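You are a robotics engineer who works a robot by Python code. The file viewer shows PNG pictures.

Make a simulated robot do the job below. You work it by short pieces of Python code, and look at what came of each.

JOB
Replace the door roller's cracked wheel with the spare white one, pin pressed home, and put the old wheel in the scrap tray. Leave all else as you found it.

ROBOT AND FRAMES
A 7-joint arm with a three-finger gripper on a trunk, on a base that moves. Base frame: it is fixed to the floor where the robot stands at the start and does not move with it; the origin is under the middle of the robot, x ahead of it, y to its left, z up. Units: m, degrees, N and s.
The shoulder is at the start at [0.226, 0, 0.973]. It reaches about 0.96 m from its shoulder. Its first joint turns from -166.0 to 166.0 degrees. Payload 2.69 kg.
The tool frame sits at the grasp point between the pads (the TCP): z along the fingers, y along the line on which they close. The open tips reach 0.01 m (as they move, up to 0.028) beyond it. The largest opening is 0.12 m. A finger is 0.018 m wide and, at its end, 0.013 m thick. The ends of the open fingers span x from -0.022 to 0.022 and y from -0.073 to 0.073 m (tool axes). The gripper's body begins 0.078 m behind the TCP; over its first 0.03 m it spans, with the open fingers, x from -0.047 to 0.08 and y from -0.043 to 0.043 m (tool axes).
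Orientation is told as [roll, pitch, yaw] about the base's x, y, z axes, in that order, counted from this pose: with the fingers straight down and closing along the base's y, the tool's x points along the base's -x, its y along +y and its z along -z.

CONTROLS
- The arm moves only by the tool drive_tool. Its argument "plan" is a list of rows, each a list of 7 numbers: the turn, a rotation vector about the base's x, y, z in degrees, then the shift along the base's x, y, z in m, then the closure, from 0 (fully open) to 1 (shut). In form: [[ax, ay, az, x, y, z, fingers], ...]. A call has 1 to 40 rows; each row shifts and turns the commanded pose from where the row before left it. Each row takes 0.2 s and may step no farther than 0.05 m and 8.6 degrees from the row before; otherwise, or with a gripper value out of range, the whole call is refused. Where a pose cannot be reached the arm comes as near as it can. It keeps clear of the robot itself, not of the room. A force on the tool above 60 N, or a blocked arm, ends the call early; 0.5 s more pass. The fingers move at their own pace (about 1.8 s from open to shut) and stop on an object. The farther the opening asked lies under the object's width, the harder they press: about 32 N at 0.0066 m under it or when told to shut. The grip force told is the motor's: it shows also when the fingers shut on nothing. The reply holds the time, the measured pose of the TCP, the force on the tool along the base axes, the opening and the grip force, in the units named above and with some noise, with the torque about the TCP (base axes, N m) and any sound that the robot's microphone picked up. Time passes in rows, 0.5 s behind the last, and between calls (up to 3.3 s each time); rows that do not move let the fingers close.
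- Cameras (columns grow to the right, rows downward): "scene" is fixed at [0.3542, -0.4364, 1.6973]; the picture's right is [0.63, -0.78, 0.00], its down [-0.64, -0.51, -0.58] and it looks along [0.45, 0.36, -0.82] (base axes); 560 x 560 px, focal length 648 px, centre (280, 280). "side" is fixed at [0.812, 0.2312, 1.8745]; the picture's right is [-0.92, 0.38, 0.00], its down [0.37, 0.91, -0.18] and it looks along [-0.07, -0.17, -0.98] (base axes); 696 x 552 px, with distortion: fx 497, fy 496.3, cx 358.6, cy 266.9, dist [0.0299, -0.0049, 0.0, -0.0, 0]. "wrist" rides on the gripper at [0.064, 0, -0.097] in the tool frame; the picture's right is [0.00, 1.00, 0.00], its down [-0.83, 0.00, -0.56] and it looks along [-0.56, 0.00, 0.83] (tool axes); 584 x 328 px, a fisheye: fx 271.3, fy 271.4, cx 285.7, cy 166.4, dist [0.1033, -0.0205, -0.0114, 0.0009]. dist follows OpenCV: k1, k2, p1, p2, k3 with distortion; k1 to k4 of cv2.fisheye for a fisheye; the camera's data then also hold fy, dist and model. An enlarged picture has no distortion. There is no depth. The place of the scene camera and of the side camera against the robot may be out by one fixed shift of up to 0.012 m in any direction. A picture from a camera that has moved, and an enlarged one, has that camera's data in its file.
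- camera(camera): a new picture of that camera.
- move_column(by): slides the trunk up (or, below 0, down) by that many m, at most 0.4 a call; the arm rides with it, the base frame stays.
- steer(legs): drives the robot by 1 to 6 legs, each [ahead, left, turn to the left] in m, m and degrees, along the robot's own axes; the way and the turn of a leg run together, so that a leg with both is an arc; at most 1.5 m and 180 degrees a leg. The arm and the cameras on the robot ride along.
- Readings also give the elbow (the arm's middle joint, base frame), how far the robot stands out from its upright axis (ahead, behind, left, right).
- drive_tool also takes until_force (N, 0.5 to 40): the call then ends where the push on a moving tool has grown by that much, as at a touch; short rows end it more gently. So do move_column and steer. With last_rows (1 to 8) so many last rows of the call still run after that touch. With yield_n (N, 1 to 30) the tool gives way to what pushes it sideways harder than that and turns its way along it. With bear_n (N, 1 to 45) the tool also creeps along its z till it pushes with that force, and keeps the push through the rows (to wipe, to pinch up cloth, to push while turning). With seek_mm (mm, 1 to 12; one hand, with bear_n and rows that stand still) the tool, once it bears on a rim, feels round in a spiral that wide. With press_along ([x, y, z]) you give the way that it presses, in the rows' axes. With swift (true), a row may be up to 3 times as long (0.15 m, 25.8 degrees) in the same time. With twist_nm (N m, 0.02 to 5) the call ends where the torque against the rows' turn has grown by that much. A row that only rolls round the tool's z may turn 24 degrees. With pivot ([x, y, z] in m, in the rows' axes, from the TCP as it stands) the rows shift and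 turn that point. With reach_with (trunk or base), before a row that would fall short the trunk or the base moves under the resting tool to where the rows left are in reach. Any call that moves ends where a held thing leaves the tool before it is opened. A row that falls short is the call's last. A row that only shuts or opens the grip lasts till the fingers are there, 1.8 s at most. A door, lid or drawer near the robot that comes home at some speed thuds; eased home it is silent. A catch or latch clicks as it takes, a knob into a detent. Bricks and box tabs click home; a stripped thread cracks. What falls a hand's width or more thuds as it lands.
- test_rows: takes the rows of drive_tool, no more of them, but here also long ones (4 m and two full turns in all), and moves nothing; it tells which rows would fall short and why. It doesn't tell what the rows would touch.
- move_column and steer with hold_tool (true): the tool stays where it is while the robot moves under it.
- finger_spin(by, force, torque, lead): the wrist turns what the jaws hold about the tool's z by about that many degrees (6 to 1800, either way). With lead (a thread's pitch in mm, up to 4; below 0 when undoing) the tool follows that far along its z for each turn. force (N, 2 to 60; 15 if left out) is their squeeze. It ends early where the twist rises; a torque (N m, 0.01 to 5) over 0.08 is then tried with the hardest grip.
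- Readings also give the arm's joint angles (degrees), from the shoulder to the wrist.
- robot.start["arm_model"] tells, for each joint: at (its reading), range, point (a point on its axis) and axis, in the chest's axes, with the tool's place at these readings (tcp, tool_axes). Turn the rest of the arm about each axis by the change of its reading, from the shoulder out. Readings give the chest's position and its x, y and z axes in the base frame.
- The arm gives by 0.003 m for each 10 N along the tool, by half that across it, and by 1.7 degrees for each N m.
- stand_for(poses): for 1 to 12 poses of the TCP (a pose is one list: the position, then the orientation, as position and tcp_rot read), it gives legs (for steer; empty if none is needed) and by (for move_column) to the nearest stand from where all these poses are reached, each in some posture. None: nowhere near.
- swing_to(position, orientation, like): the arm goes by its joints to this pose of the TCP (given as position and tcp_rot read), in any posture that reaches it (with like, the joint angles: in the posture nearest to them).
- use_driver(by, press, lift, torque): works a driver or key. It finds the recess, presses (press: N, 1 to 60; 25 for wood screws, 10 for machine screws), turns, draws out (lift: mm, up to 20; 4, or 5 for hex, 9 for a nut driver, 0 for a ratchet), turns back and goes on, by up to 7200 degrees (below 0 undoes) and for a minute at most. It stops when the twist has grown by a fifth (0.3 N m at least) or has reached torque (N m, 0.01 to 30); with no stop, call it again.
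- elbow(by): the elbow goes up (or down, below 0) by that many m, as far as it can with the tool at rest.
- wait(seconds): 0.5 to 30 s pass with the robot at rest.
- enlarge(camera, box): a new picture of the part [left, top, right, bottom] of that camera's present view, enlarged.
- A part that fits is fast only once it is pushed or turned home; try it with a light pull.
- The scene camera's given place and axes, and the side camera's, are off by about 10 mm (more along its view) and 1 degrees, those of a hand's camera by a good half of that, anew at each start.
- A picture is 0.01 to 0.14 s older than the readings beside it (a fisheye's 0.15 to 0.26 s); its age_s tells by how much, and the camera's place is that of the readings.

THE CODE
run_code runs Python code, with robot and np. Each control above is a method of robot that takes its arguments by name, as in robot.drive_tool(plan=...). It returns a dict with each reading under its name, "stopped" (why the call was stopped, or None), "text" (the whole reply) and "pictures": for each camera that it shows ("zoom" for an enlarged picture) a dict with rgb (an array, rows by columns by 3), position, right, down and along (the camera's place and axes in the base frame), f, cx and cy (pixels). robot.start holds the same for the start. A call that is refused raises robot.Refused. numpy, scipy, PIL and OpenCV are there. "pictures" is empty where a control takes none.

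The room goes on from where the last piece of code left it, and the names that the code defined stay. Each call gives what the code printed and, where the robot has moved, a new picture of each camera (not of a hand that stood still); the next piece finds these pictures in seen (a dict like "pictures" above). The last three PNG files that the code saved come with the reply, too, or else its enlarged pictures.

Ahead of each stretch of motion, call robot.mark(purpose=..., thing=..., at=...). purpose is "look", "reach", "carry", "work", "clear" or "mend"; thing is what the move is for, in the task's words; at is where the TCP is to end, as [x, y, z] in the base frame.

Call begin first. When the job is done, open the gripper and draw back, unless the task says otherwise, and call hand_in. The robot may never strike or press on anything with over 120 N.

Request:
begin()

```text
The code runs in /workdir/runs/start0.
time: 0.0
position: [0.3518, -0.3342, 0.9864]
tcp_rot: [0.1, 0.0, 0.1]
ft_force: [0.0, 0.7, -0.6]
ft_torque: [0.04, -0.01, -0.01]
width: 0.1198
gripper_force: 0.0
joint angles: [3.4, 111.4, 61.4, 117.2, 57.2, 103.3, 49.9]
elbow: [0.5521, -0.0503, 1.1204]
trunk travel left (down, up): [-0.55, 0.063]
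robot x, y, heading: [-0.0028, -0.0015, -0.0]
stands out: [0.629, 0.306, 0.306, 0.416]
chest position: [0.1251, 0.0003, 0.9722]
chest axes: [[1.0, 0.0, 0.0], [0.0, 1.0, 0.0], [0.0, 0.0, 1.0]]
at 0 s; pictures: scene, wrist, side
```

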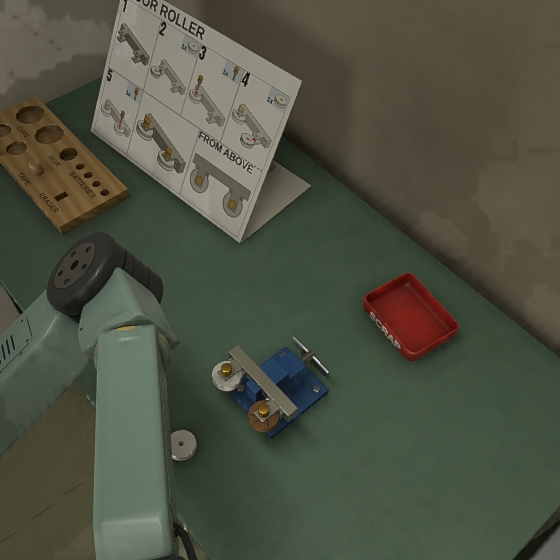

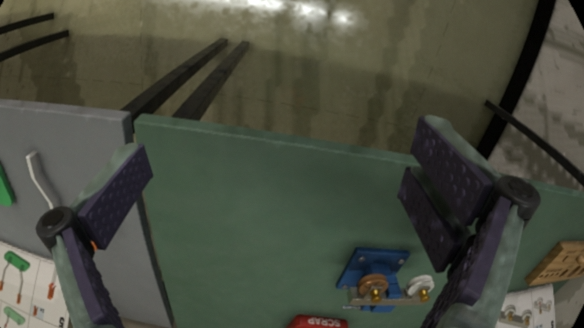

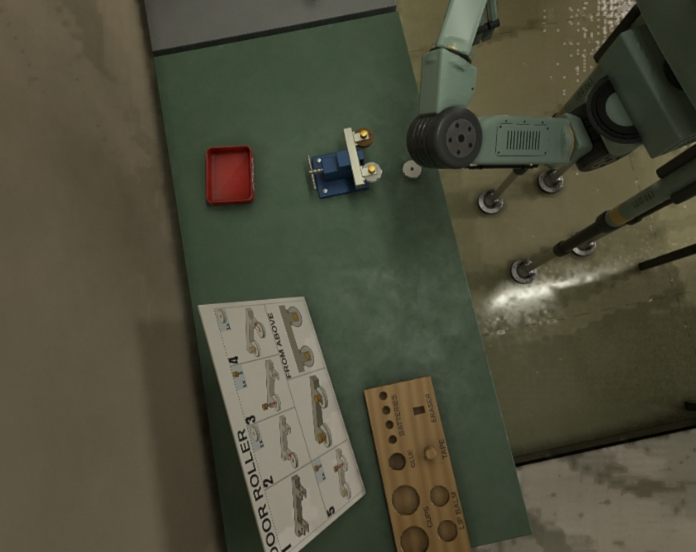

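```python
from PIL import Image
import cv2
print(robot.start.keys())
for k,v in robot.start['pictures'].items():
    print(k,{a:(b if a!='rgb' else b.shape) for a,b in v.items()})
print(robot.start['arm_model'])
def sv(p,name): Image.fromarray(p['rgb']).save(name)
z1=robot.enlarge(camera='scene',box=[200,320,340,460])['pictures']['zoom']
z2=robot.enlarge(camera='scene',box=[85,0,315,245])['pictures']['zoom']
z3=robot.enlarge(camera='side',box=[300,110,430,210])['pictures']['zoom']
print({a:(b if a!='rgb' else b.shape) for a,b in z1.items()})
```

```text
dict_keys(['stopped', 'text', 'time', 'position', 'tcp_rot', 'ft_force', 'ft_torque', 'width', 'gripper_force', 'joint angles', 'elbow', 'trunk travel left (down, up)', 'robot x, y, heading', 'stands out', 'chest position', 'chest axes', 'pictures', 'arm_model'])
scene {'position': array([ 0.3542, -0.4364,  1.6973]), 'right': array([ 0.6257, -0.7801,  0.    ]), 'down': array([-0.6375, -0.5113, -0.5764]), 'along': array([ 0.4496,  0.3606, -0.8172]), 'f': 648.5, 'cx': 280.0, 'cy': 280.0, 'age_s': 0.098, 'rgb': (560, 560, 3)}
wrist {'position': array([ 0.291 , -0.3362,  1.0821]), 'right': array([-4.5e-03,  1.0e+00, -2.0e-04]), 'down': array([0.8312, 0.0039, 0.5559]), 'along': array([ 0.5559,  0.0024, -0.8312]), 'f': 271.3, 'cx': 285.7, 'cy': 166.4, 'fy': 271.4, 'dist': array([ 0.1033, -0.0205, -0.0114,  0.0009]), 'model': 'fisheye', 'age_s': 0.208, 'rgb': (328, 584, 3)}
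side {'position': array([0.812 , 0.2312, 1.8745]), 'right': array([-0.9246,  0.3809,  0.    ]), 'down': array([ 0.3744,  0.9089, -0.1839]), 'along': array([-0.07  , -0.17  , -0.9829]), 'f': 497.0, 'cx': 358.6, 'cy': 266.9, 'fy': 496.3, 'dist': array([ 0.0299, -0.0049,  0.    , -0.    ,  0.    ]), 'model': 'radial', 'age_s': 0.071, 'rgb': (552, 696, 3)}
{'at': [3.43, 111.35, 61.39, 117.18, 57.17, 103.32, 49.93], 'range': [[-164.0, 164.0], [-66.0, 124.0], [-147.0, 147.0], [2.0, 147.0], [-164.0, 164.0], [-115.0, 115.0], [-172.0, 172.0]], 'point': [[0.1, 0.0, 0.1], [0.1, 0.0, 0.0], [0.2004, -0.006, 0.0393], [0.4267, -0.0506, 0.1468], [0.3801, -0.1521, 0.192], [0.2268, -0.3344, 0.2484], [0.2268, -0.3344, 0.1784]], 'axis': [[0.0, 0.0, -1.0], [-0.0598, -0.9982, 0.0], [0.9297, -0.0557, 0.3641], [0.2904, -0.4972, -0.8176], [-0.6262, -0.7448, 0.2305], [0.7654, -0.6435, 0.0001], [0.0, -0.0001, -1.0]], 'slides': [False, False, False, False, False, False, False], 'tcp': [0.2268, -0.3344, 0.013], 'tool_axes': [[-1.0, -0.0002, 0.0], [-0.0002, 1.0, -0.0001], [0.0, -0.0001, -1.0]]}
{'position': array([ 0.3542, -0.4364,  1.6973]), 'right': array([ 0.6257, -0.7801,  0.    ]), 'down': array([-0.6375, -0.5113, -0.5764]), 'along': array([ 0.4496,  0.3606, -0.8172]), 'f': 2593.9, 'cx': 320.0, 'cy': -160.0, 'age_s': 0.098, 'rgb': (560, 560, 3)}
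at 0 s; pictures: 002_zoom.png, 003_zoom.png, 004_zoom.png
```

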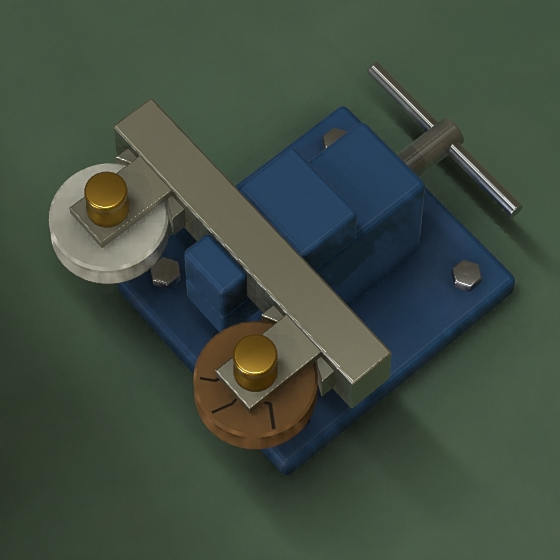

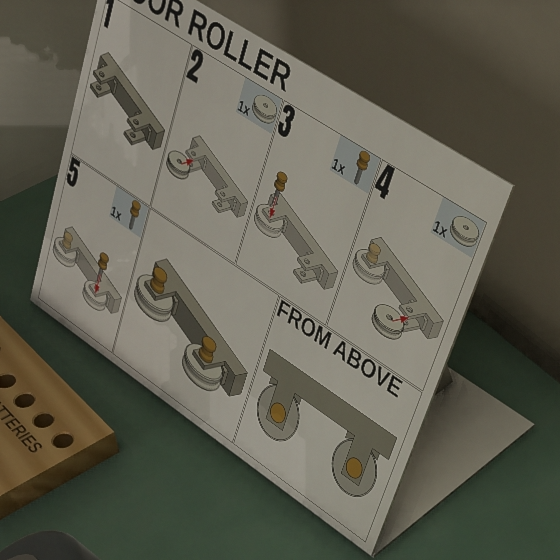

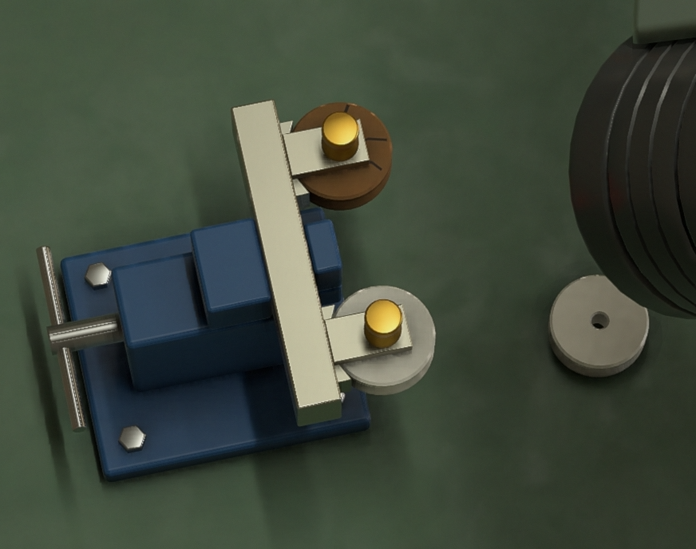

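```python
z4=robot.enlarge(camera='scene',box=[95,10,205,120])['pictures']['zoom']
z5=robot.enlarge(camera='scene',box=[180,50,290,160])['pictures']['zoom']
z6=robot.enlarge(camera='wrist',box=[325,235,450,320])['pictures']['zoom']
```

```text
at 0 s; pictures: 005_zoom.png, 006_zoom.png, 007_zoom.png
```

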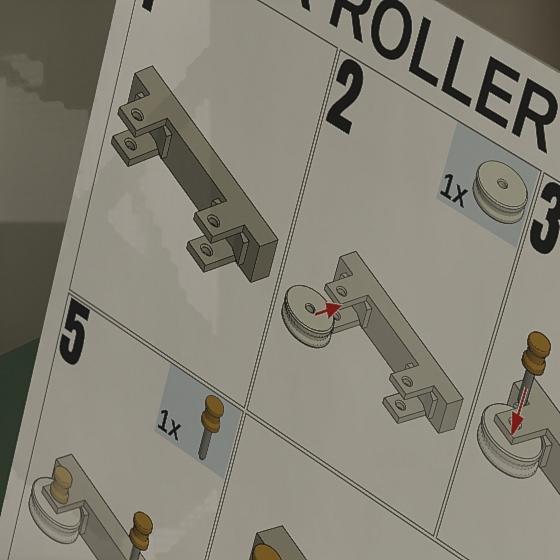

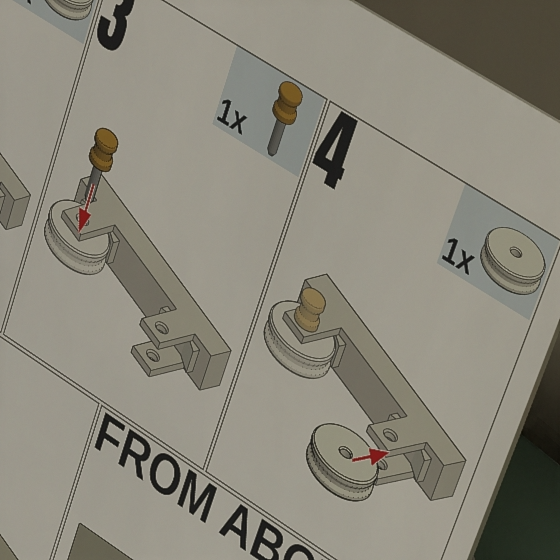

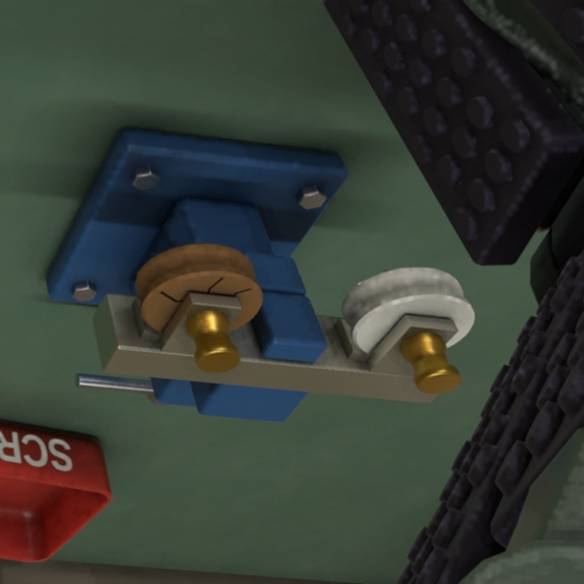

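```python
z7=robot.enlarge(camera='scene',box=[95,80,195,180])['pictures']['zoom']
z8=robot.enlarge(camera='side',box=[250,300,350,460])['pictures']['zoom']
z9=robot.enlarge(camera='scene',box=[230,375,305,450])['pictures']['zoom']
```

```text
at 0 s; pictures: 008_zoom.png, 009_zoom.png, 010_zoom.png
```

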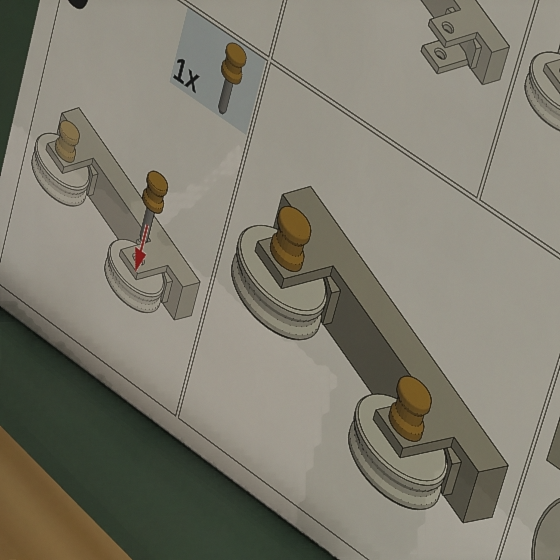

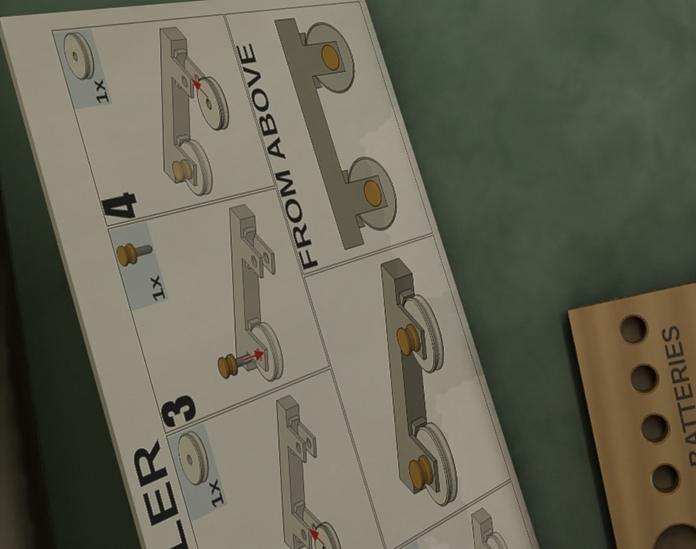

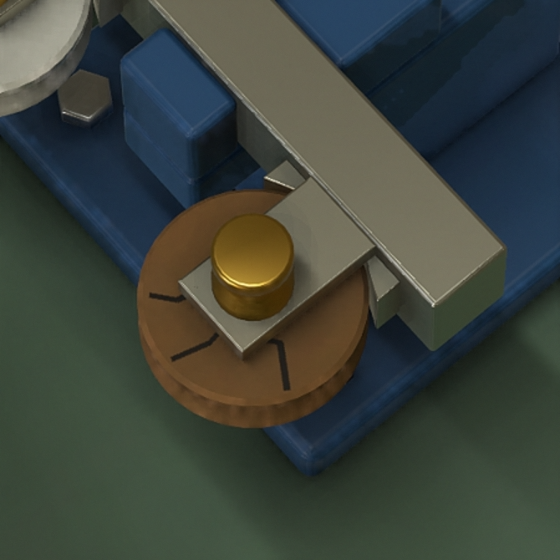

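```python
def ray(p,u,v):
    f=p['f']; fy=p.get('fy',f)
    m=p.get('model',None)
    K=np.array([[f,0,p['cx']],[0,fy,p['cy']],[0,0,1.]])
    if m=='fisheye':
        xy=cv2.fisheye.undistortPoints(np.array([[[u,v]]],float),K,np.array(p['dist'],float))[0,0]
    elif m=='radial':
        xy=cv2.undistortPoints(np.array([[[u,v]]],float),K,np.array(p['dist'],float))[0,0]
    else:
        xy=[(u-p['cx'])/f,(v-p['cy'])/fy]
    d=np.array(p['along'])+xy[0]*np.array(p['right'])+xy[1]*np.array(p['down'])
    return np.array(p['position']),d/np.linalg.norm(d)
def tri(*obs):
    A=np.zeros((3,3));b=np.zeros(3);rs=[]
    for p,u,v in obs:
        o,d=ray(p,u,v);M=np.eye(3)-np.outer(d,d);A+=M;b+=M@o;rs.append((o,M))
    X=np.linalg.solve(A,b)
    return X,[round(float(np.linalg.norm(M@(X-o))),4) for o,M in rs]
def onz(p,u,v,z):
    o,d=ray(p,u,v);return o+d*(z-o[2])/d[2]
def proj(p,X):
    X=np.atleast_2d(X)-np.array(p['position'])
    c=np.stack([X@np.array(p['right']),X@np.array(p['down']),X@np.array(p['along'])],1)
    f=p['f']; fy=p.get('fy',f);m=p.get('model',None)
    K=np.array([[f,0,p['cx']],[0,fy,p['cy']],[0,0,1.]])
    if m=='fisheye':
        return cv2.fisheye.projectPoints(c[None],np.zeros(3),np.zeros(3),K,np.array(p['dist'],float))[0][0]
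    if m=='radial':
        return cv2.projectPoints(c,np.zeros(3),np.zeros(3),K,np.array(p['dist'],float))[0][:,0]
    return np.stack([p['cx']+f*c[:,0]/c[:,2],p['cy']+fy*c[:,1]/c[:,2]],1)
np.set_printoptions(precision=4,suppress=True)
print('old pin top',tri((z1,255,354),(z3,340,129),(z6,217,358)))
print('old pin top',tri((z1,255,354),(z3,340,129)))
print('other pin top',tri((z1,106,190),(z3,383,316),(z6,437,380)))
print('other pin top',tri((z1,106,190),(z3,383,316)))
print('bolt',tri((z1,467,273),(z3,97,273),(z6,83,292)))
print('bolt',tri((z1,467,273),(z3,97,273)))
for z in (z1,z3,z6): print({a:(b if a!='rgb' else b.shape) for a,b in z.items()})
z10=robot.enlarge(camera='scene',box=[20,130,140,250])['pictures']['zoom']
z11=robot.enlarge(camera='side',box=[355,370,475,480])['pictures']['zoom']
z12=robot.enlarge(camera='scene',box=[150,410,220,480])['pictures']['zoom']
```

```text
old pin top (array([ 0.6229, -0.2028,  0.9008]), [0.0074, 0.0047, 0.0104])
old pin top (array([ 0.6211, -0.1981,  0.8962]), [0.0028, 0.0028])
other pin top (array([ 0.6378, -0.124 ,  0.9006]), [0.0074, 0.0038, 0.0098])
other pin top (array([ 0.6355, -0.1196,  0.897 ]), [0.0028, 0.0028])
bolt (array([ 0.7255, -0.2184,  0.8159]), [0.0076, 0.0043, 0.0099])
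bolt (array([ 0.7244, -0.214 ,  0.811 ]), [0.0033, 0.0033])
{'position': array([ 0.3542, -0.4364,  1.6973]), 'right': array([ 0.6257, -0.7801,  0.    ]), 'down': array([-0.6375, -0.5113, -0.5764]), 'along': array([ 0.4496,  0.3606, -0.8172]), 'f': 2593.9, 'cx': 320.0, 'cy': -160.0, 'age_s': 0.098, 'rgb': (560, 560, 3)}
{'position': array([0.812 , 0.2312, 1.8745]), 'right': array([-0.9246,  0.3809,  0.    ]), 'down': array([ 0.3744,  0.9089, -0.1839]), 'along': array([-0.07  , -0.17  , -0.9829]), 'f': 2663.2, 'cx': 313.7, 'cy': 846.7, 'age_s': 0.071, 'rgb': (549, 696, 3)}
{'position': array([ 0.291 , -0.3362,  1.0821]), 'right': array([-0.0045,  1.    , -0.0002]), 'down': array([0.8312, 0.0039, 0.5559]), 'along': array([ 0.5559,  0.0024, -0.8312]), 'f': 998.6, 'cx': -147.9, 'cy': -178.7, 'age_s': 0.208, 'rgb': (584, 584, 3)}
at 0 s; pictures: 011_zoom.png, 012_zoom.png, 013_zoom.png
```

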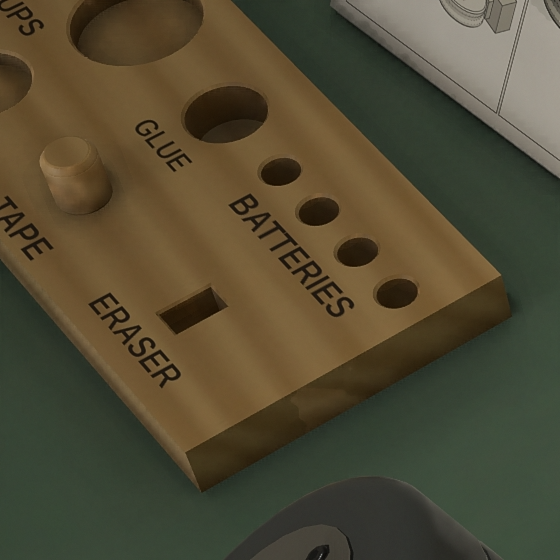

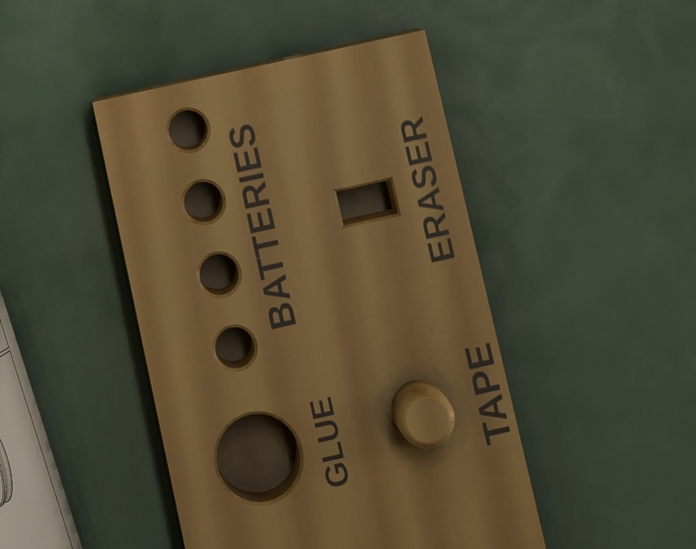

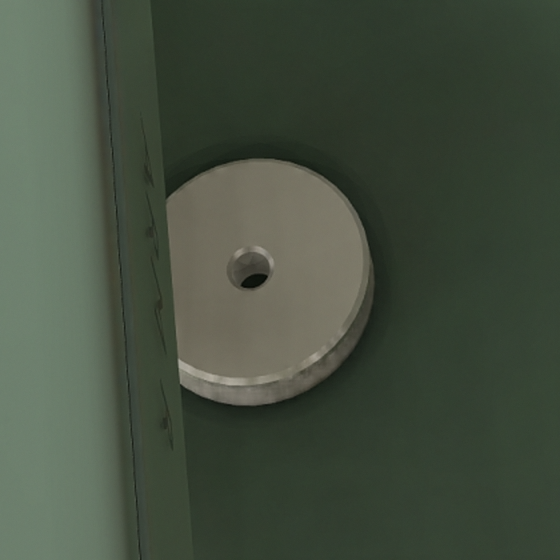

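```python
z13=robot.enlarge(camera='scene',box=[355,262,465,372])['pictures']['zoom']
z14=robot.enlarge(camera='side',box=[180,135,280,215])['pictures']['zoom']
z15=robot.enlarge(camera='side',box=[330,115,400,190])['pictures']['zoom']
print('spare',tri((z12,251,267),(z3,600,320)))
for a,b in [((396,293),(189,129)),((356,251),(204,201)),((319,211),(220,274)),((280,171),(236,347))]:
    print('batt',tri((z10,*a),(z11,*b)))
print('org corner',tri((z10,501,274),(z11,93,102)),tri((z10,185,453),(z11,426,30)))
print('bar corners',tri((z1,153,99),(z3,297,407)),tri((z1,115,126),(z3,340,400)),tri((z1,390,351),(z3,233,107)),tri((z1,353,382),(z3,274,101)))
print('fork top corners',tri((z1,215,372),(z3,369,160)),tri((z1,250,406),(z3,361,119)),tri((z1,321,351),(z3,283,134)))
print('base corners',tri((z1,514,281),(z3,63,262)),tri((z1,344,107),(z3,106,475)))
```

```text
spare (array([ 0.5355, -0.1147,  0.8092]), [0.003, 0.003])
batt (array([0.7901, 0.3188, 0.8223]), [0.0032, 0.0032])
batt (array([0.7954, 0.3474, 0.8228]), [0.0033, 0.0033])
batt (array([0.8009, 0.376 , 0.8223]), [0.0029, 0.0029])
batt (array([0.8058, 0.4044, 0.823 ]), [0.0031, 0.0031])
org corner (array([0.8224, 0.2939, 0.8229]), [0.003, 0.003]) (array([0.6847, 0.3194, 0.8229]), [0.003, 0.003])
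bar corners (array([ 0.6785, -0.1029,  0.8826]), [0.0028, 0.0028]) (array([ 0.6618, -0.0993,  0.8822]), [0.0028, 0.0028]) (array([ 0.6547, -0.2289,  0.883 ]), [0.0026, 0.0026]) (array([ 0.6384, -0.2257,  0.8818]), [0.0025, 0.0025])
fork top corners (array([ 0.6125, -0.1876,  0.882 ]), [0.003, 0.003]) (array([ 0.6096, -0.2046,  0.8836]), [0.0024, 0.0024]) (array([ 0.6404, -0.2107,  0.8826]), [0.0028, 0.0028])
base corners (array([ 0.7357, -0.2276,  0.8033]), [0.0029, 0.0029]) (array([ 0.7536, -0.1318,  0.8049]), [0.003, 0.003])
at 0 s; pictures: 014_zoom.png, 015_zoom.png, 016_zoom.png
```

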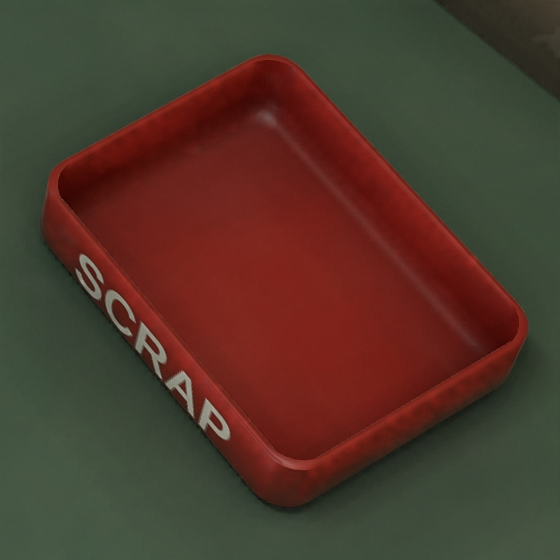

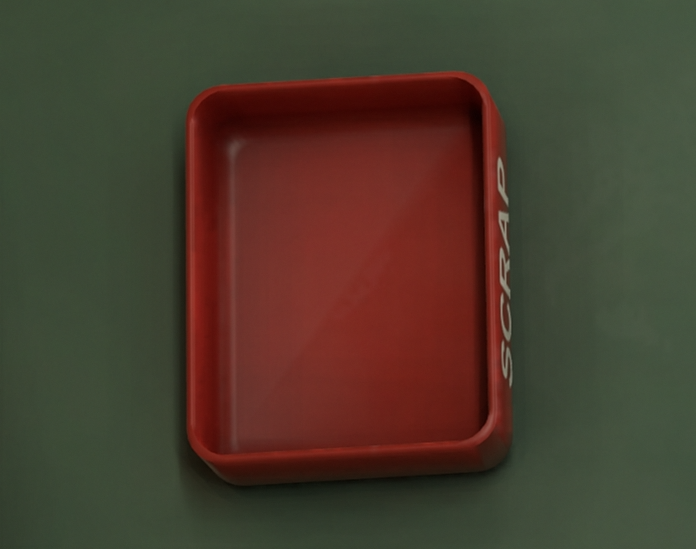

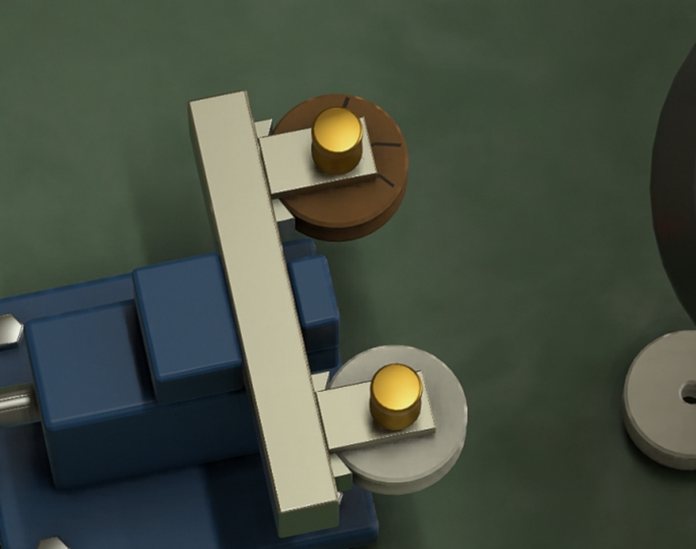

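```python
w0=robot.camera(camera='wrist')['pictures']['wrist']
zl=robot.enlarge(camera='wrist',box=[40,120,180,260])['pictures']['zoom']
zr=robot.enlarge(camera='wrist',box=[385,105,555,275])['pictures']['zoom']
Image.fromarray(cv2.resize(w0['rgb'],None,fx=2,fy=2,interpolation=cv2.INTER_CUBIC)).save('w0.png')
def up(p,name,s=2,g=1.0):
    im=p['rgb'].astype(float)/255
    im=(np.clip(im,0,1)**g*255).astype(np.uint8)
    Image.fromarray(cv2.resize(im,None,fx=s,fy=s,interpolation=cv2.INTER_CUBIC)).save(name)
up(zl,'zl.png',1.5,0.6);up(zr,'zr.png',1.5,0.6)
for z in (zl,zr): print({a:(b if a!='rgb' else b.shape) for a,b in z.items()})
```

```text
{'position': array([ 0.291 , -0.3362,  1.0821]), 'right': array([-0.0045,  1.    , -0.0002]), 'down': array([0.8312, 0.0039, 0.5559]), 'along': array([ 0.5559,  0.0024, -0.8312]), 'f': 733.5, 'cx': 880.7, 'cy': 204.3, 'age_s': 0.208, 'rgb': (584, 584, 3)}
{'position': array([ 0.291 , -0.3362,  1.0821]), 'right': array([-0.0045,  1.    , -0.0002]), 'down': array([0.8312, 0.0039, 0.5559]), 'along': array([ 0.5559,  0.0024, -0.8312]), 'f': 550.8, 'cx': -208.7, 'cy': 218.1, 'age_s': 0.208, 'rgb': (584, 584, 3)}
at 0 s; pictures: w0.png, zl.png, zr.png
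```

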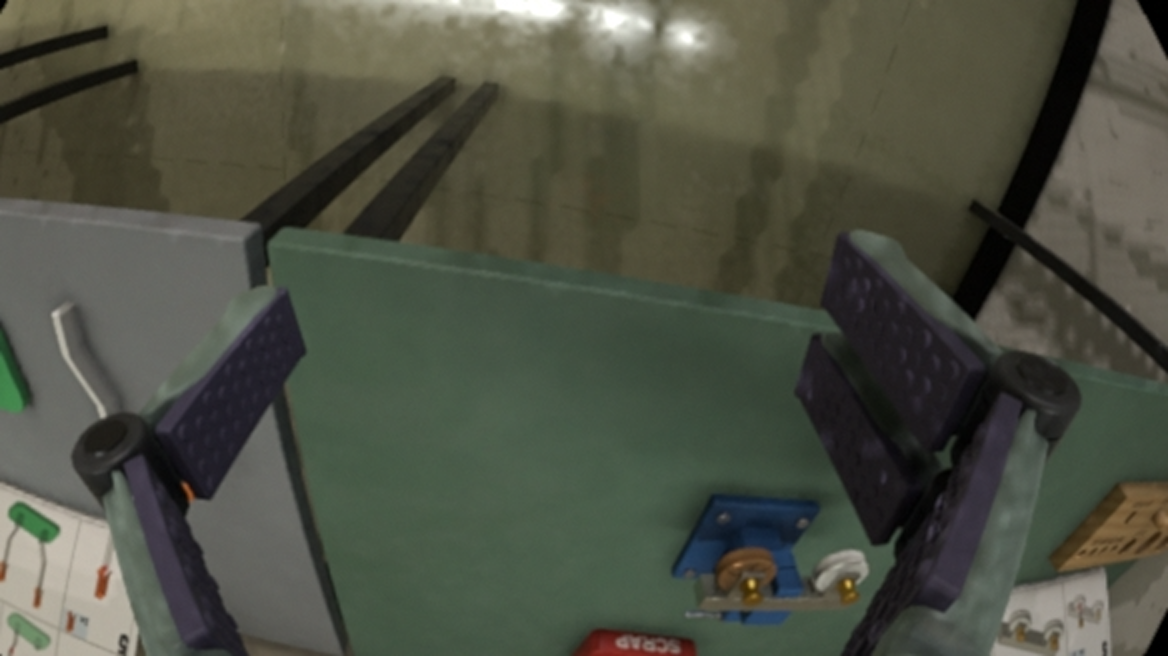

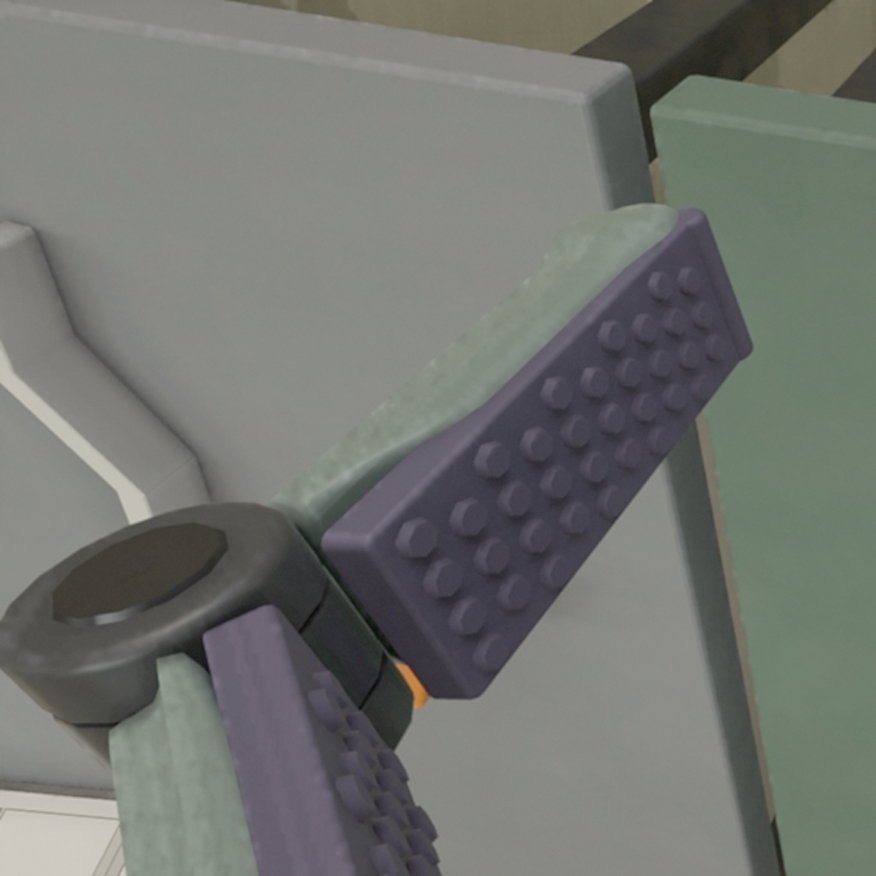

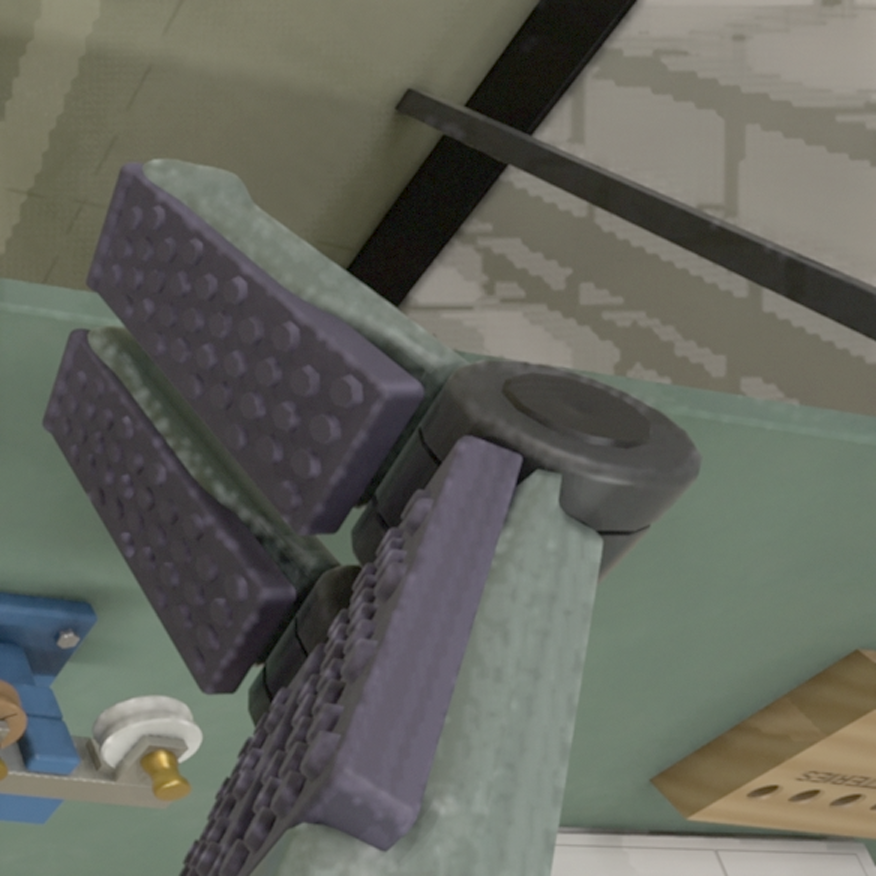

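```python
from scipy.spatial.transform import Rotation as Ro
R0=np.diag([-1.,1,-1])
def Rtool(rpy): return Ro.from_euler('xyz',rpy,degrees=True).as_matrix()@R0
st=robot.start
def totool(r,X): return Rtool(r['tcp_rot']).T@(np.array(X)-np.array(r['position']))
def ony(p,u,v,r,y):
    o,d=ray(p,u,v);R=Rtool(r['tcp_rot']);o=totool(r,o);d=R.T@d
    return o+d*(y-o[1])/d[1]
print('cam',totool(st,w0['position']))
for u,v in [(703,212),(751,350),(368,548),(478,697)]: print('L',ony(zl,u/1.5,v/1.5,st,-0.06))
for u,v in [(124,167),(88,283),(385,392),(303,534),(72,331),(44,424),(262,595),(205,692)]: print('R',ony(zr,u/1.5,v/1.5,st,0.06))
# fork frame from the side camera
yaw=-10.7
a=np.array([np.cos(np.radians(yaw)),np.sin(np.radians(yaw)),0]);b=np.array([-a[1],a[0],0])
P=onz(z15,337,130,0.898)
def ff(X): d=X-P; return np.round(np.array([d@a,d@b,X[2]])*1000,1)
for n,(u,v,z) in dict(bar1=(246,91,.8825),bar2=(337,499,.8825),bar3=(189,102,.8825),f1=(363,119,.8825),f2=(376,174,.8825),f3=(261,139,.8825),f4=(273,194,.8825),jaw1=(325,257,.878),jaw2=(337,317,.878),jaw3=(291,263,.878),wl=(271,160,.877),wr=(408,160,.877),wt=(340,94,.877),wb=(340,228,.877),v1=(272,119,.877),v2=(294,219,.877),p2=(396,386,.898),pl=(313,130,.898),pr=(361,130,.898)).items():
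    print(n,ff(onz(z15,u,v,z)))
print('jaw',tri((z1,225,291),(z3,331,220)),tri((z1,186,251),(z3,340,264)))
print('tray',tri((z13,272,60),(z14,198,447)),tri((z13,523,322),(z14,198,95)),tri((z13,295,463),(z14,478,81)),tri((z13,55,182),(z14,488,436)))
print(robot.stand_for(poses=[[0.62,-0.2,0.92,0,0,-11],[0.79,0.32,0.86,0,0,-11],[0.535,-0.115,0.82,0,0,-11],[0.89,-0.26,0.84,0,0,-11]]))
```

```text
cam [ 0.0608 -0.0017 -0.0957]
L [ 0.0104 -0.06   -0.0047]
L [-0.0056 -0.06   -0.0048]
L [ 0.0109 -0.06   -0.0481]
L [-0.0042 -0.06   -0.0475]
R [0.0148 0.06   0.0141]
R [-0.0041  0.06    0.0139]
R [ 0.0156  0.06   -0.0381]
R [-0.0022  0.06   -0.0384]
R [-0.0132  0.06    0.0142]
R [-0.0323  0.06    0.0137]
R [-0.0121  0.06   -0.0379]
R [-0.0297  0.06   -0.0381]
bar1 [ 21.8 -24.6 882.5]
bar2 [ 21.4 103.2 882.5]
bar3 [ 38.8 -24.6 882.5]
f1 [ -9.8  -9.1 882.5]
f2 [-10.    8.4 882.5]
f3 [ 20.6  -9.  882.5]
f4 [ 20.6   8.5 882.5]
jaw1 [  9.3  28.6 878. ]
jaw2 [  9.7  47.4 878. ]
jaw3 [ 19.4  28.4 878. ]
wl [ 18.6  -4.6 877. ]
wr [-20.7   3.6 877. ]
wt [ -5.4 -20.7 877. ]
wb [  3.1  20.3 877. ]
v1 [ 15.7 -17.1 877. ]
v2 [ 15.7  14.8 877. ]
p2 [ -0.5  79.3 898. ]
pl [  6.7  -1.4 898. ]
pr [ -6.7   1.4 898. ]
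jaw (array([ 0.6369, -0.1706,  0.8815]), [0.0021, 0.0021]) (array([ 0.6402, -0.1512,  0.8827]), [0.0029, 0.0029])
tray (array([ 0.9826, -0.2115,  0.8236]), [0.0046, 0.0046]) (array([ 0.9438, -0.3252,  0.8254]), [0.0033, 0.0033]) (array([ 0.8579, -0.2961,  0.824 ]), [0.0027, 0.0027]) (array([ 0.8972, -0.1818,  0.8222]), [0.0022, 0.0022])
{'stopped': None, 'text': 'legs: [[0.225, 0.075, 0.0]]\nby: -0.1', 'legs': [[0.225, 0.075, 0.0]], 'by': -0.1, 'pictures': {}}
at 0 s; pictures: scene, wrist, side
```

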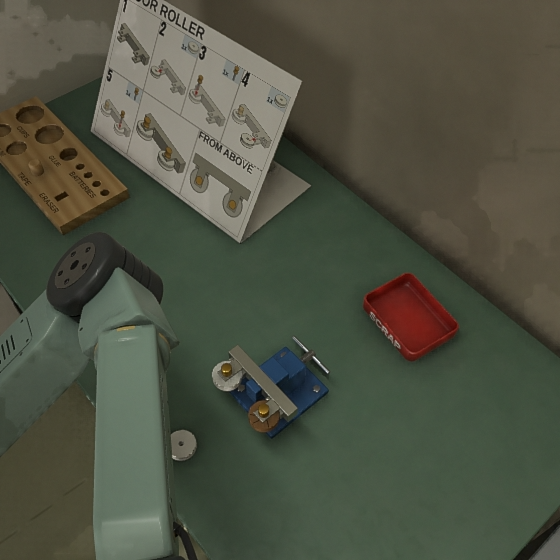

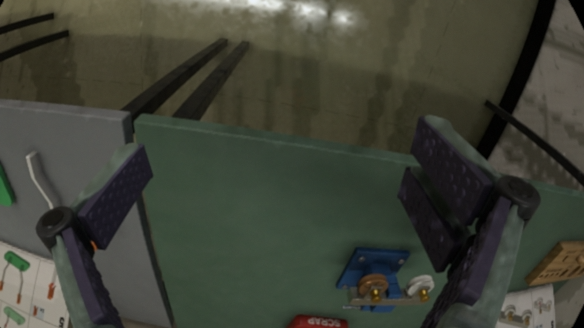

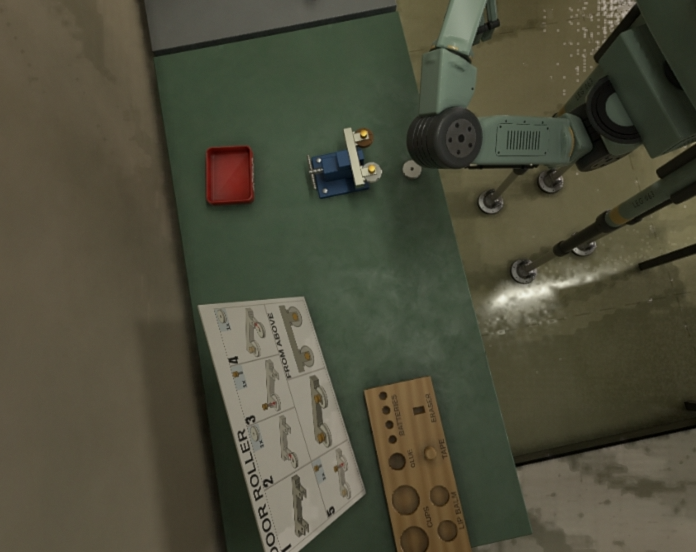

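```python
for p in [[0.62,-0.2,0.92,0,0,-11],[0.79,0.32,0.86,0,0,-11],[0.535,-0.115,0.82,0,0,-11],[0.89,-0.26,0.84,0,0,-11],[0.89,-0.24,0.84,0,-15,-11],[0.90,-0.245,0.84,0,-25,-18],[0.62,-0.2,0.92,0,0,169],[0.535,-0.115,0.82,0,0,169]]:
    print(p,robot.stand_for(poses=[p])['text'].replace('\n',' '))
print(robot.test_rows(plan=[[0,0,-11,0.27,0.135,0,0],[0,0,0,0,0,-0.07,0],[0,0,0,0,0,0.05,0],[0,0,0,0.17,0.52,-0.05,0],[0,0,0,0,0,-0.06,0],[0,0,0,0,0,0.06,0],[0,0,0,-0.22,-0.51,0,0],[0,0,0,0,0,0.05,0],[0,0,0,0.32,-0.05,-0.05,0],[0,0,0,0,0,-0.08,0]])['text'])
from scipy.optimize import least_squares
def campose(r,p): # nominal camera in tool frame
    R=Rtool(r['tcp_rot'])
    return totool(r,p['position']),R.T@np.stack([p['right'],p['down'],p['along']],1)
c0,Rc0=campose(st,w0);print(c0,Rc0)
FO=[(zl,(703,212),(0.009,-1)),(zl,(751,350),(-0.009,-1)),(zr,(124,167),(0.022,1)),(zr,(88,283),(0.004,1)),(zr,(72,331),(-0.004,1)),(zr,(44,424),(-0.022,1))]
FB=[(zl,(368,548),(0.009,-1)),(zl,(478,697),(-0.009,-1)),(zr,(385,392),(0.022,1)),(zr,(303,534),(0.004,1)),(zr,(262,595),(-0.004,1)),(zr,(205,692),(-0.022,1))]
def res(q):
    c=c0+q[:3];Rc=Ro.from_rotvec(q[3:6]).as_matrix()@Rc0;out=[]
    for L,zz,yy in((FO,0.01,0.06),(FB,q[6],0.06+q[8])):
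        for p,(u,v),(x,s) in L:
            xx=x+q[7]*(1 if x in(0.009,0.022,-0.004) else -1)
            X=Rc.T@(np.array([xx,s*yy,zz])-c)
            out+=[(p['cx']+p['f']*X[0]/X[2]-u/1.5)/2,(p['cy']+p['f']*X[1]/X[2]-v/1.5)/2]
    return np.r_[out,q[:3]/0.006,q[3:6]/0.01,q[7]/0.001,q[8]/0.002]
s=least_squares(res,np.r_[np.zeros(6),-0.04,0,0],x_scale=0.001);print(s.x,np.round(s.fun,1))
```

```text
[0.62, -0.2, 0.92, 0, 0, -11] legs: [] by: 0.0
[0.79, 0.32, 0.86, 0, 0, -11] legs: [[0.075, 0.075, 0.0]] by: 0.0
[0.535, -0.115, 0.82, 0, 0, -11] legs: [] by: 0.0
[0.89, -0.26, 0.84, 0, 0, -11] legs: [[0.15, -0.075, 0.0]] by: 0.0
[0.89, -0.24, 0.84, 0, -15, -11] legs: [[0.075, -0.075, 0.0]] by: 0.0
[0.9, -0.245, 0.84, 0, -25, -18] legs: [[0.075, 0.0, 0.0]] by: 0.0
[0.62, -0.2, 0.92, 0, 0, 169] legs: [] by: 0.0
[0.535, -0.115, 0.82, 0, 0, 169] legs: [] by: 0.0
would fall short: row 4, 5, 6, 7, 9 (row 4: joint 6, 7 at its end (1 is at the shoulder); short by 0.103 m and 0.0 degrees; another posture of the arm reaches the last pose; with reach_with the robot looks for a place from which the rows are in reach)
[ 0.0608 -0.0017 -0.0957] [[ 0.0028 -0.8312 -0.5559]
 [ 1.      0.0034 -0.    ]
 [ 0.0019 -0.5559  0.8312]]
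[ 0.0036  0.0057  0.0064 -0.0024 -0.0076  0.0055 -0.036  -0.0005  0.0015] [-0.1  0.9  0.  -0.8 -0.   0.1  0.  -0.6 -0.2  0.9 -0.2 -0.4  0.5 -1.1
 -0.3  1.   0.5 -0.1 -0.7 -0.2  0.6 -0.  -0.3  0.4  0.6  0.9  1.1 -0.2
 -0.8  0.5 -0.5  0.8]
at 0 s; pictures: scene, wrist, side
```

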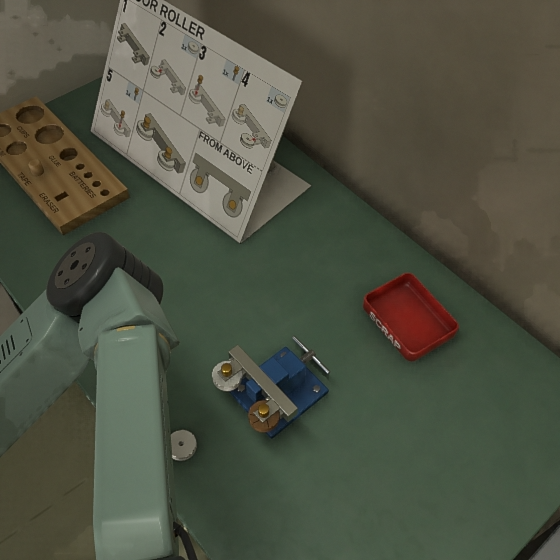

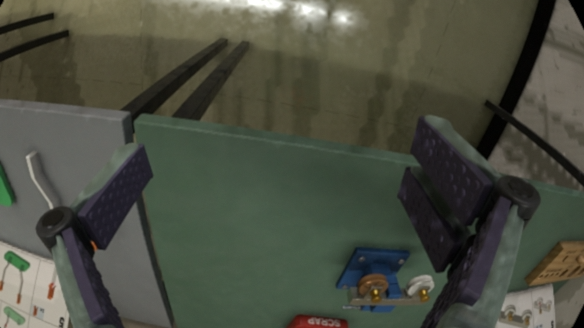

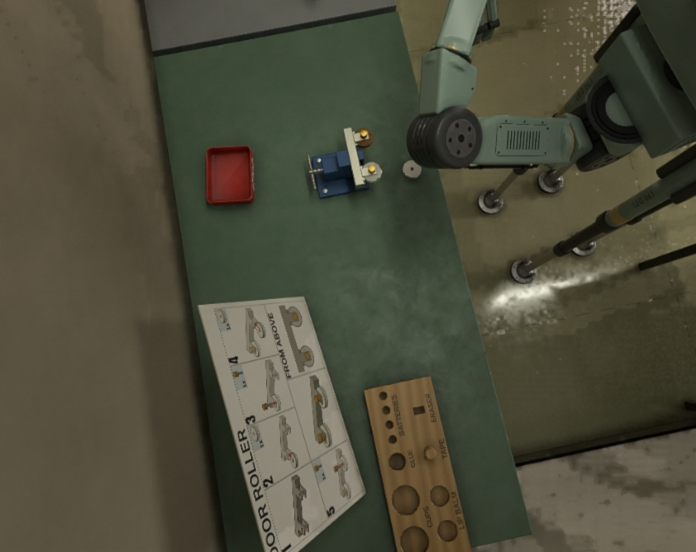

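```python
am=st['arm_model'];q0=np.array(am['at']);AX=np.array(am['axis']);PT=np.array(am['point']);RG=np.array(am['range'])
def fk(q):
    R=np.eye(3);t=np.zeros(3);pts=[]
    for i in range(7):
        pts.append(R@PT[i]+t)
        Ri=Ro.from_rotvec(AX[i]/np.linalg.norm(AX[i])*np.radians(q[i]-q0[i])).as_matrix()
        t=t+R@(PT[i]-Ri@PT[i]);R=R@Ri
    return R@np.array(am['tcp'])+t,R@np.array(am['tool_axes']).T,np.array(pts)
print(np.linalg.norm(PT[3]-PT[1]),np.linalg.norm(PT[5]-PT[3]))
def ik(X,rpy,chest,qs,w=0.002):
    Rt=Rtool(rpy)
    def f(q):
        p,R,_=fk(q)
        return np.r_[(p+chest-X)*100,Ro.from_matrix(R@Rt.T).as_rotvec()*30,(q-qs)*w]
    s=least_squares(f,np.clip(qs,RG[:,0]+1,RG[:,1]-1),bounds=(RG[:,0],RG[:,1]))
    return s.x,np.linalg.norm(s.fun[:6])
def follow(path,chest,qs,X0,r0):
    for X,rpy in path:
        X=np.array(X);rpy=np.array(rpy,float)
        n=int(np.linalg.norm(X-X0)/0.04)+1
        for k in range(1,n+1):
            qs,e=ik(X0+(X-X0)*k/n,r0+(rpy-r0)*k/n,chest,qs)
        X0,r0=X,rpy
        print(X,rpy,np.round(qs),round(e,3),'elbow',np.round(fk(qs)[2][3]+chest,2))
ch=np.array(st['chest position'])
for dx,dy,dz in [(0.15,0,0),(0.15,0,0.05),(0.12,0,0.05)]:
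    print(dx,dy,dz);d=np.array([dx,dy,dz])
    follow([([0.62,-0.2,0.92],[0,0,-11]),([0.79,0.32,0.86],[0,0,25]),([0.62,-0.2,0.89],[0,0,-11]),([0.90,-0.25,0.83],[0,0,-19]),([0.535,-0.115,0.82],[0,0,-11])],ch+d,q0,np.array(st['position'])+d,np.zeros(3))
sd=st['pictures']['side']
print([onz(sd,u,v,0.8) for u,v in [(396,11),(530,535),(155,56),(226,550)]])
print('sheet',onz(sd,304,297,0.8),onz(sd,365,493,0.8),tri((sd,199,305),(st['pictures']['scene'],302,83)))
print('feet',[onz(sd,u,v,0.03) for u,v in [(490,200),(523,270),(550,181),(584,245)]])
```

```text
0.3617229464659382 0.36169740115184684
0.15 0 0
[ 0.62 -0.2   0.92] [  0.   0. -11.] [-23.  92.  58. 130.  66. 112.  78.] 0.0 elbow [0.72 0.12 1.01]
[0.79 0.32 0.86] [ 0.  0. 25.] [-82.  86.  68.  95.  92. 112. 143.] 0.0 elbow [0.46 0.35 0.96]
[ 0.62 -0.2   0.89] [  0.   0. -11.] [-30. 102.  67. 133.  65.  98.  84.] 0.0 elbow [0.69 0.15 1.06]
[ 0.9  -0.25  0.83] [  0.   0. -19.] [-16.  96.  83.  82.  85.  98. 132.] 0.0 elbow [0.73 0.06 1.01]
[ 0.535 -0.115  0.82 ] [  0.   0. -11.] [-40.  99.  71. 147.  64.  94.  82.] 4.731 elbow [0.67 0.2  1.04]
0.15 0 0.05
[ 0.62 -0.2   0.92] [  0.   0. -11.] [-26.  90.  65. 135.  72. 108.  80.] 0.0 elbow [0.71 0.13 1.04]
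[0.79 0.32 0.86] [ 0.  0. 25.] [-83.  80.  70.  97.  98. 111. 144.] 0.0 elbow [0.45 0.35 0.97]
[ 0.62 -0.2   0.89] [  0.   0. -11.] [-28.  90.  71. 136.  75. 103.  81.] 0.0 elbow [0.71 0.14 1.04]
[ 0.9  -0.25  0.83] [  0.   0. -19.] [-16.  88.  82.  84.  93.  98. 132.] 0.0 elbow [0.73 0.07 1.02]
[ 0.535 -0.115  0.82 ] [  0.   0. -11.] [-37.  86.  80. 147.  78. 101.  80.] 5.731 elbow [0.68 0.19 1.  ]
0.12 0 0.05
[ 0.62 -0.2   0.92] [  0.   0. -11.] [-27.  90.  66. 131.  74. 108.  85.] 0.0 elbow [0.68 0.14 1.03]
[0.79 0.32 0.86] [ 0.  0. 25.] [-78.  81.  70.  92.  99. 110. 145.] 0.0 elbow [0.45 0.34 0.98]
[ 0.62 -0.2   0.89] [  0.   0. -11.] [-28.  88.  71. 132.  78. 106.  86.] 0.0 elbow [0.68 0.14 1.02]
[ 0.9  -0.25  0.83] [  0.   0. -19.] [-13.  88.  80.  76.  95.  99. 137.] 0.0 elbow [0.7  0.05 1.01]
[ 0.535 -0.115  0.82 ] [  0.   0. -11.] [-41.  83.  80. 147.  81. 103.  84.] 3.76 elbow [0.64 0.21 0.98]
[array([ 0.4123, -0.5022,  0.8   ]), array([0.6278, 0.6739, 0.8   ]), array([ 0.9871, -0.6079,  0.8   ]), array([1.193 , 0.4708, 0.8   ])]
sheet [0.8706 0.0618 0.8   ] [0.9004 0.4796 0.8   ] (array([1.0188, 0.0505, 1.0575]), [0.0023, 0.0023])
feet [array([ 0.111 , -0.1379,  0.03  ]), array([0.1137, 0.1586, 0.03  ]), array([-0.1357, -0.1189,  0.03  ]), array([-0.1403,  0.159 ,  0.03  ])]
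at 0 s; pictures: none, as the robot has not moved
```

```python
def rows_abs(way,start=None):
    # way: list of (X,rpy,closure); gives long rows for test_rows
    X0,R_0=start
    out=[]
    for X,rpy,c in way:
        R=Rtool(rpy);rv=Ro.from_matrix(R@R_0.T).as_rotvec(degrees=True)
        out.append([*map(float,rv),*map(float,np.array(X)-X0),c]);X0,R_0=np.array(X),R
    return out
S0=(np.array(st['position']),Rtool(st['tcp_rot']))
for yb in (20,35,50):
  way=[([0.62,-0.2,0.98],[0,0,-11],.7),([0.62,-0.2,0.91],[0,0,-11],.7),([0.62,-0.2,0.96],[0,0,-11],.7),([0.79,0.32,0.90],[0,0,yb],.7),([0.79,0.32,0.85],[0,0,yb],.7),([0.79,0.32,0.90],[0,0,yb],.7),([0.62,-0.2,0.96],[0,0,-11],.7),([0.62,-0.2,0.89],[0,0,-11],.7),([0.58,-0.19,0.89],[0,0,-11],.7),([0.58,-0.19,0.96],[0,0,-11],.7),([0.90,-0.245,0.90],[0,-12,-19],.7),([0.90,-0.245,0.835],[0,-12,-19],.7),([0.90,-0.245,0.90],[0,-12,-19],.7),([0.535,-0.115,0.96],[0,0,-11],.7),([0.535,-0.115,0.825],[0,0,-11],.7)]
  print(yb,robot.test_rows(plan=rows_abs(way,S0))['text'])
for dx,dy,dz in [(0,0,0),(0.07,0.04,0),(0.07,0.04,0.05)]:
    print(dx,dy,dz);d=np.array([dx,dy,dz])
    follow([([0.62,-0.2,0.92],[0,0,-11]),([0.79,0.32,0.9],[0,0,35]),([0.62,-0.2,0.89],[0,0,-11]),([0.90,-0.25,0.83],[0,0,-19]),([0.535,-0.115,0.82],[0,0,-11])],ch+d,q0,np.array(st['position'])+d,np.zeros(3))
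```

```text
20 every row is in reach
35 every row is in reach
50 every row is in reach
0 0 0
[ 0.62 -0.2   0.92] [  0.   0. -11.] [-25.  93.  64. 108.  79. 114. 105.] 0.0 elbow [0.56 0.12 1.  ]
[0.79 0.32 0.9 ] [ 0.  0. 35.] [-56.  95.  70.  56.  97. 110. 146.] 0.0 elbow [0.45 0.28 1.02]
[ 0.62 -0.2   0.89] [  0.   0. -11.] [-27.  93.  69. 110.  79. 109. 105.] 0.0 elbow [0.56 0.13 1.  ]
[ 0.9  -0.25  0.83] [  0.   0. -19.] [ 14.  97.  85.  13.  94.  98. 172.] 0.199 elbow [ 0.56 -0.12  1.02]
[ 0.535 -0.115  0.82 ] [  0.   0. -11.] [-46.  90.  74. 135.  79. 101. 101.] 0.0 elbow [0.5  0.24 0.98]
0.07 0.04 0
[ 0.62 -0.2   0.92] [  0.   0. -11.] [-20.  94.  64. 116.  74. 111.  91.] 0.0 elbow [0.64 0.13 1.02]
[0.79 0.32 0.9 ] [ 0.  0. 35.] [-68.  92.  67.  82.  92. 113. 132.] 0.0 elbow [0.46 0.36 1.  ]
[ 0.62 -0.2   0.89] [  0.   0. -11.] [-23.  96.  70. 118.  74. 105.  93.] 0.0 elbow [0.64 0.15 1.02]
[ 0.9  -0.25  0.83] [  0.   0. -19.] [ -0.  95.  82.  52.  91.  99. 147.] 0.0 elbow [0.65 0.01 1.01]
[ 0.535 -0.115  0.82 ] [  0.   0. -11.] [-38.  90.  73. 143.  76. 100.  85.] 0.0 elbow [0.6  0.23 0.98]
0.07 0.04 0.05
[ 0.62 -0.2   0.92] [  0.   0. -11.] [-22.  92.  70. 119.  78. 107.  92.] 0.0 elbow [0.64 0.14 1.05]
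[0.79 0.32 0.9 ] [ 0.  0. 35.] [-69.  87.  69.  85.  96. 110. 131.] 0.0 elbow [0.45 0.37 1.01]
[ 0.62 -0.2   0.89] [  0.   0. -11.] [-22.  89.  73. 121.  82. 105.  92.] 0.0 elbow [0.64 0.15 1.03]
[ 0.9  -0.25  0.83] [  0.   0. -19.] [ -1.  90.  81.  55.  95.  97. 146.] 0.0 elbow [0.66 0.01 1.03]
[ 0.535 -0.115  0.82 ] [  0.   0. -11.] [-38.  82.  80. 144.  87. 102.  85.] 0.0 elbow [0.6  0.23 0.98]
at 0 s; pictures: scene, wrist, side
```

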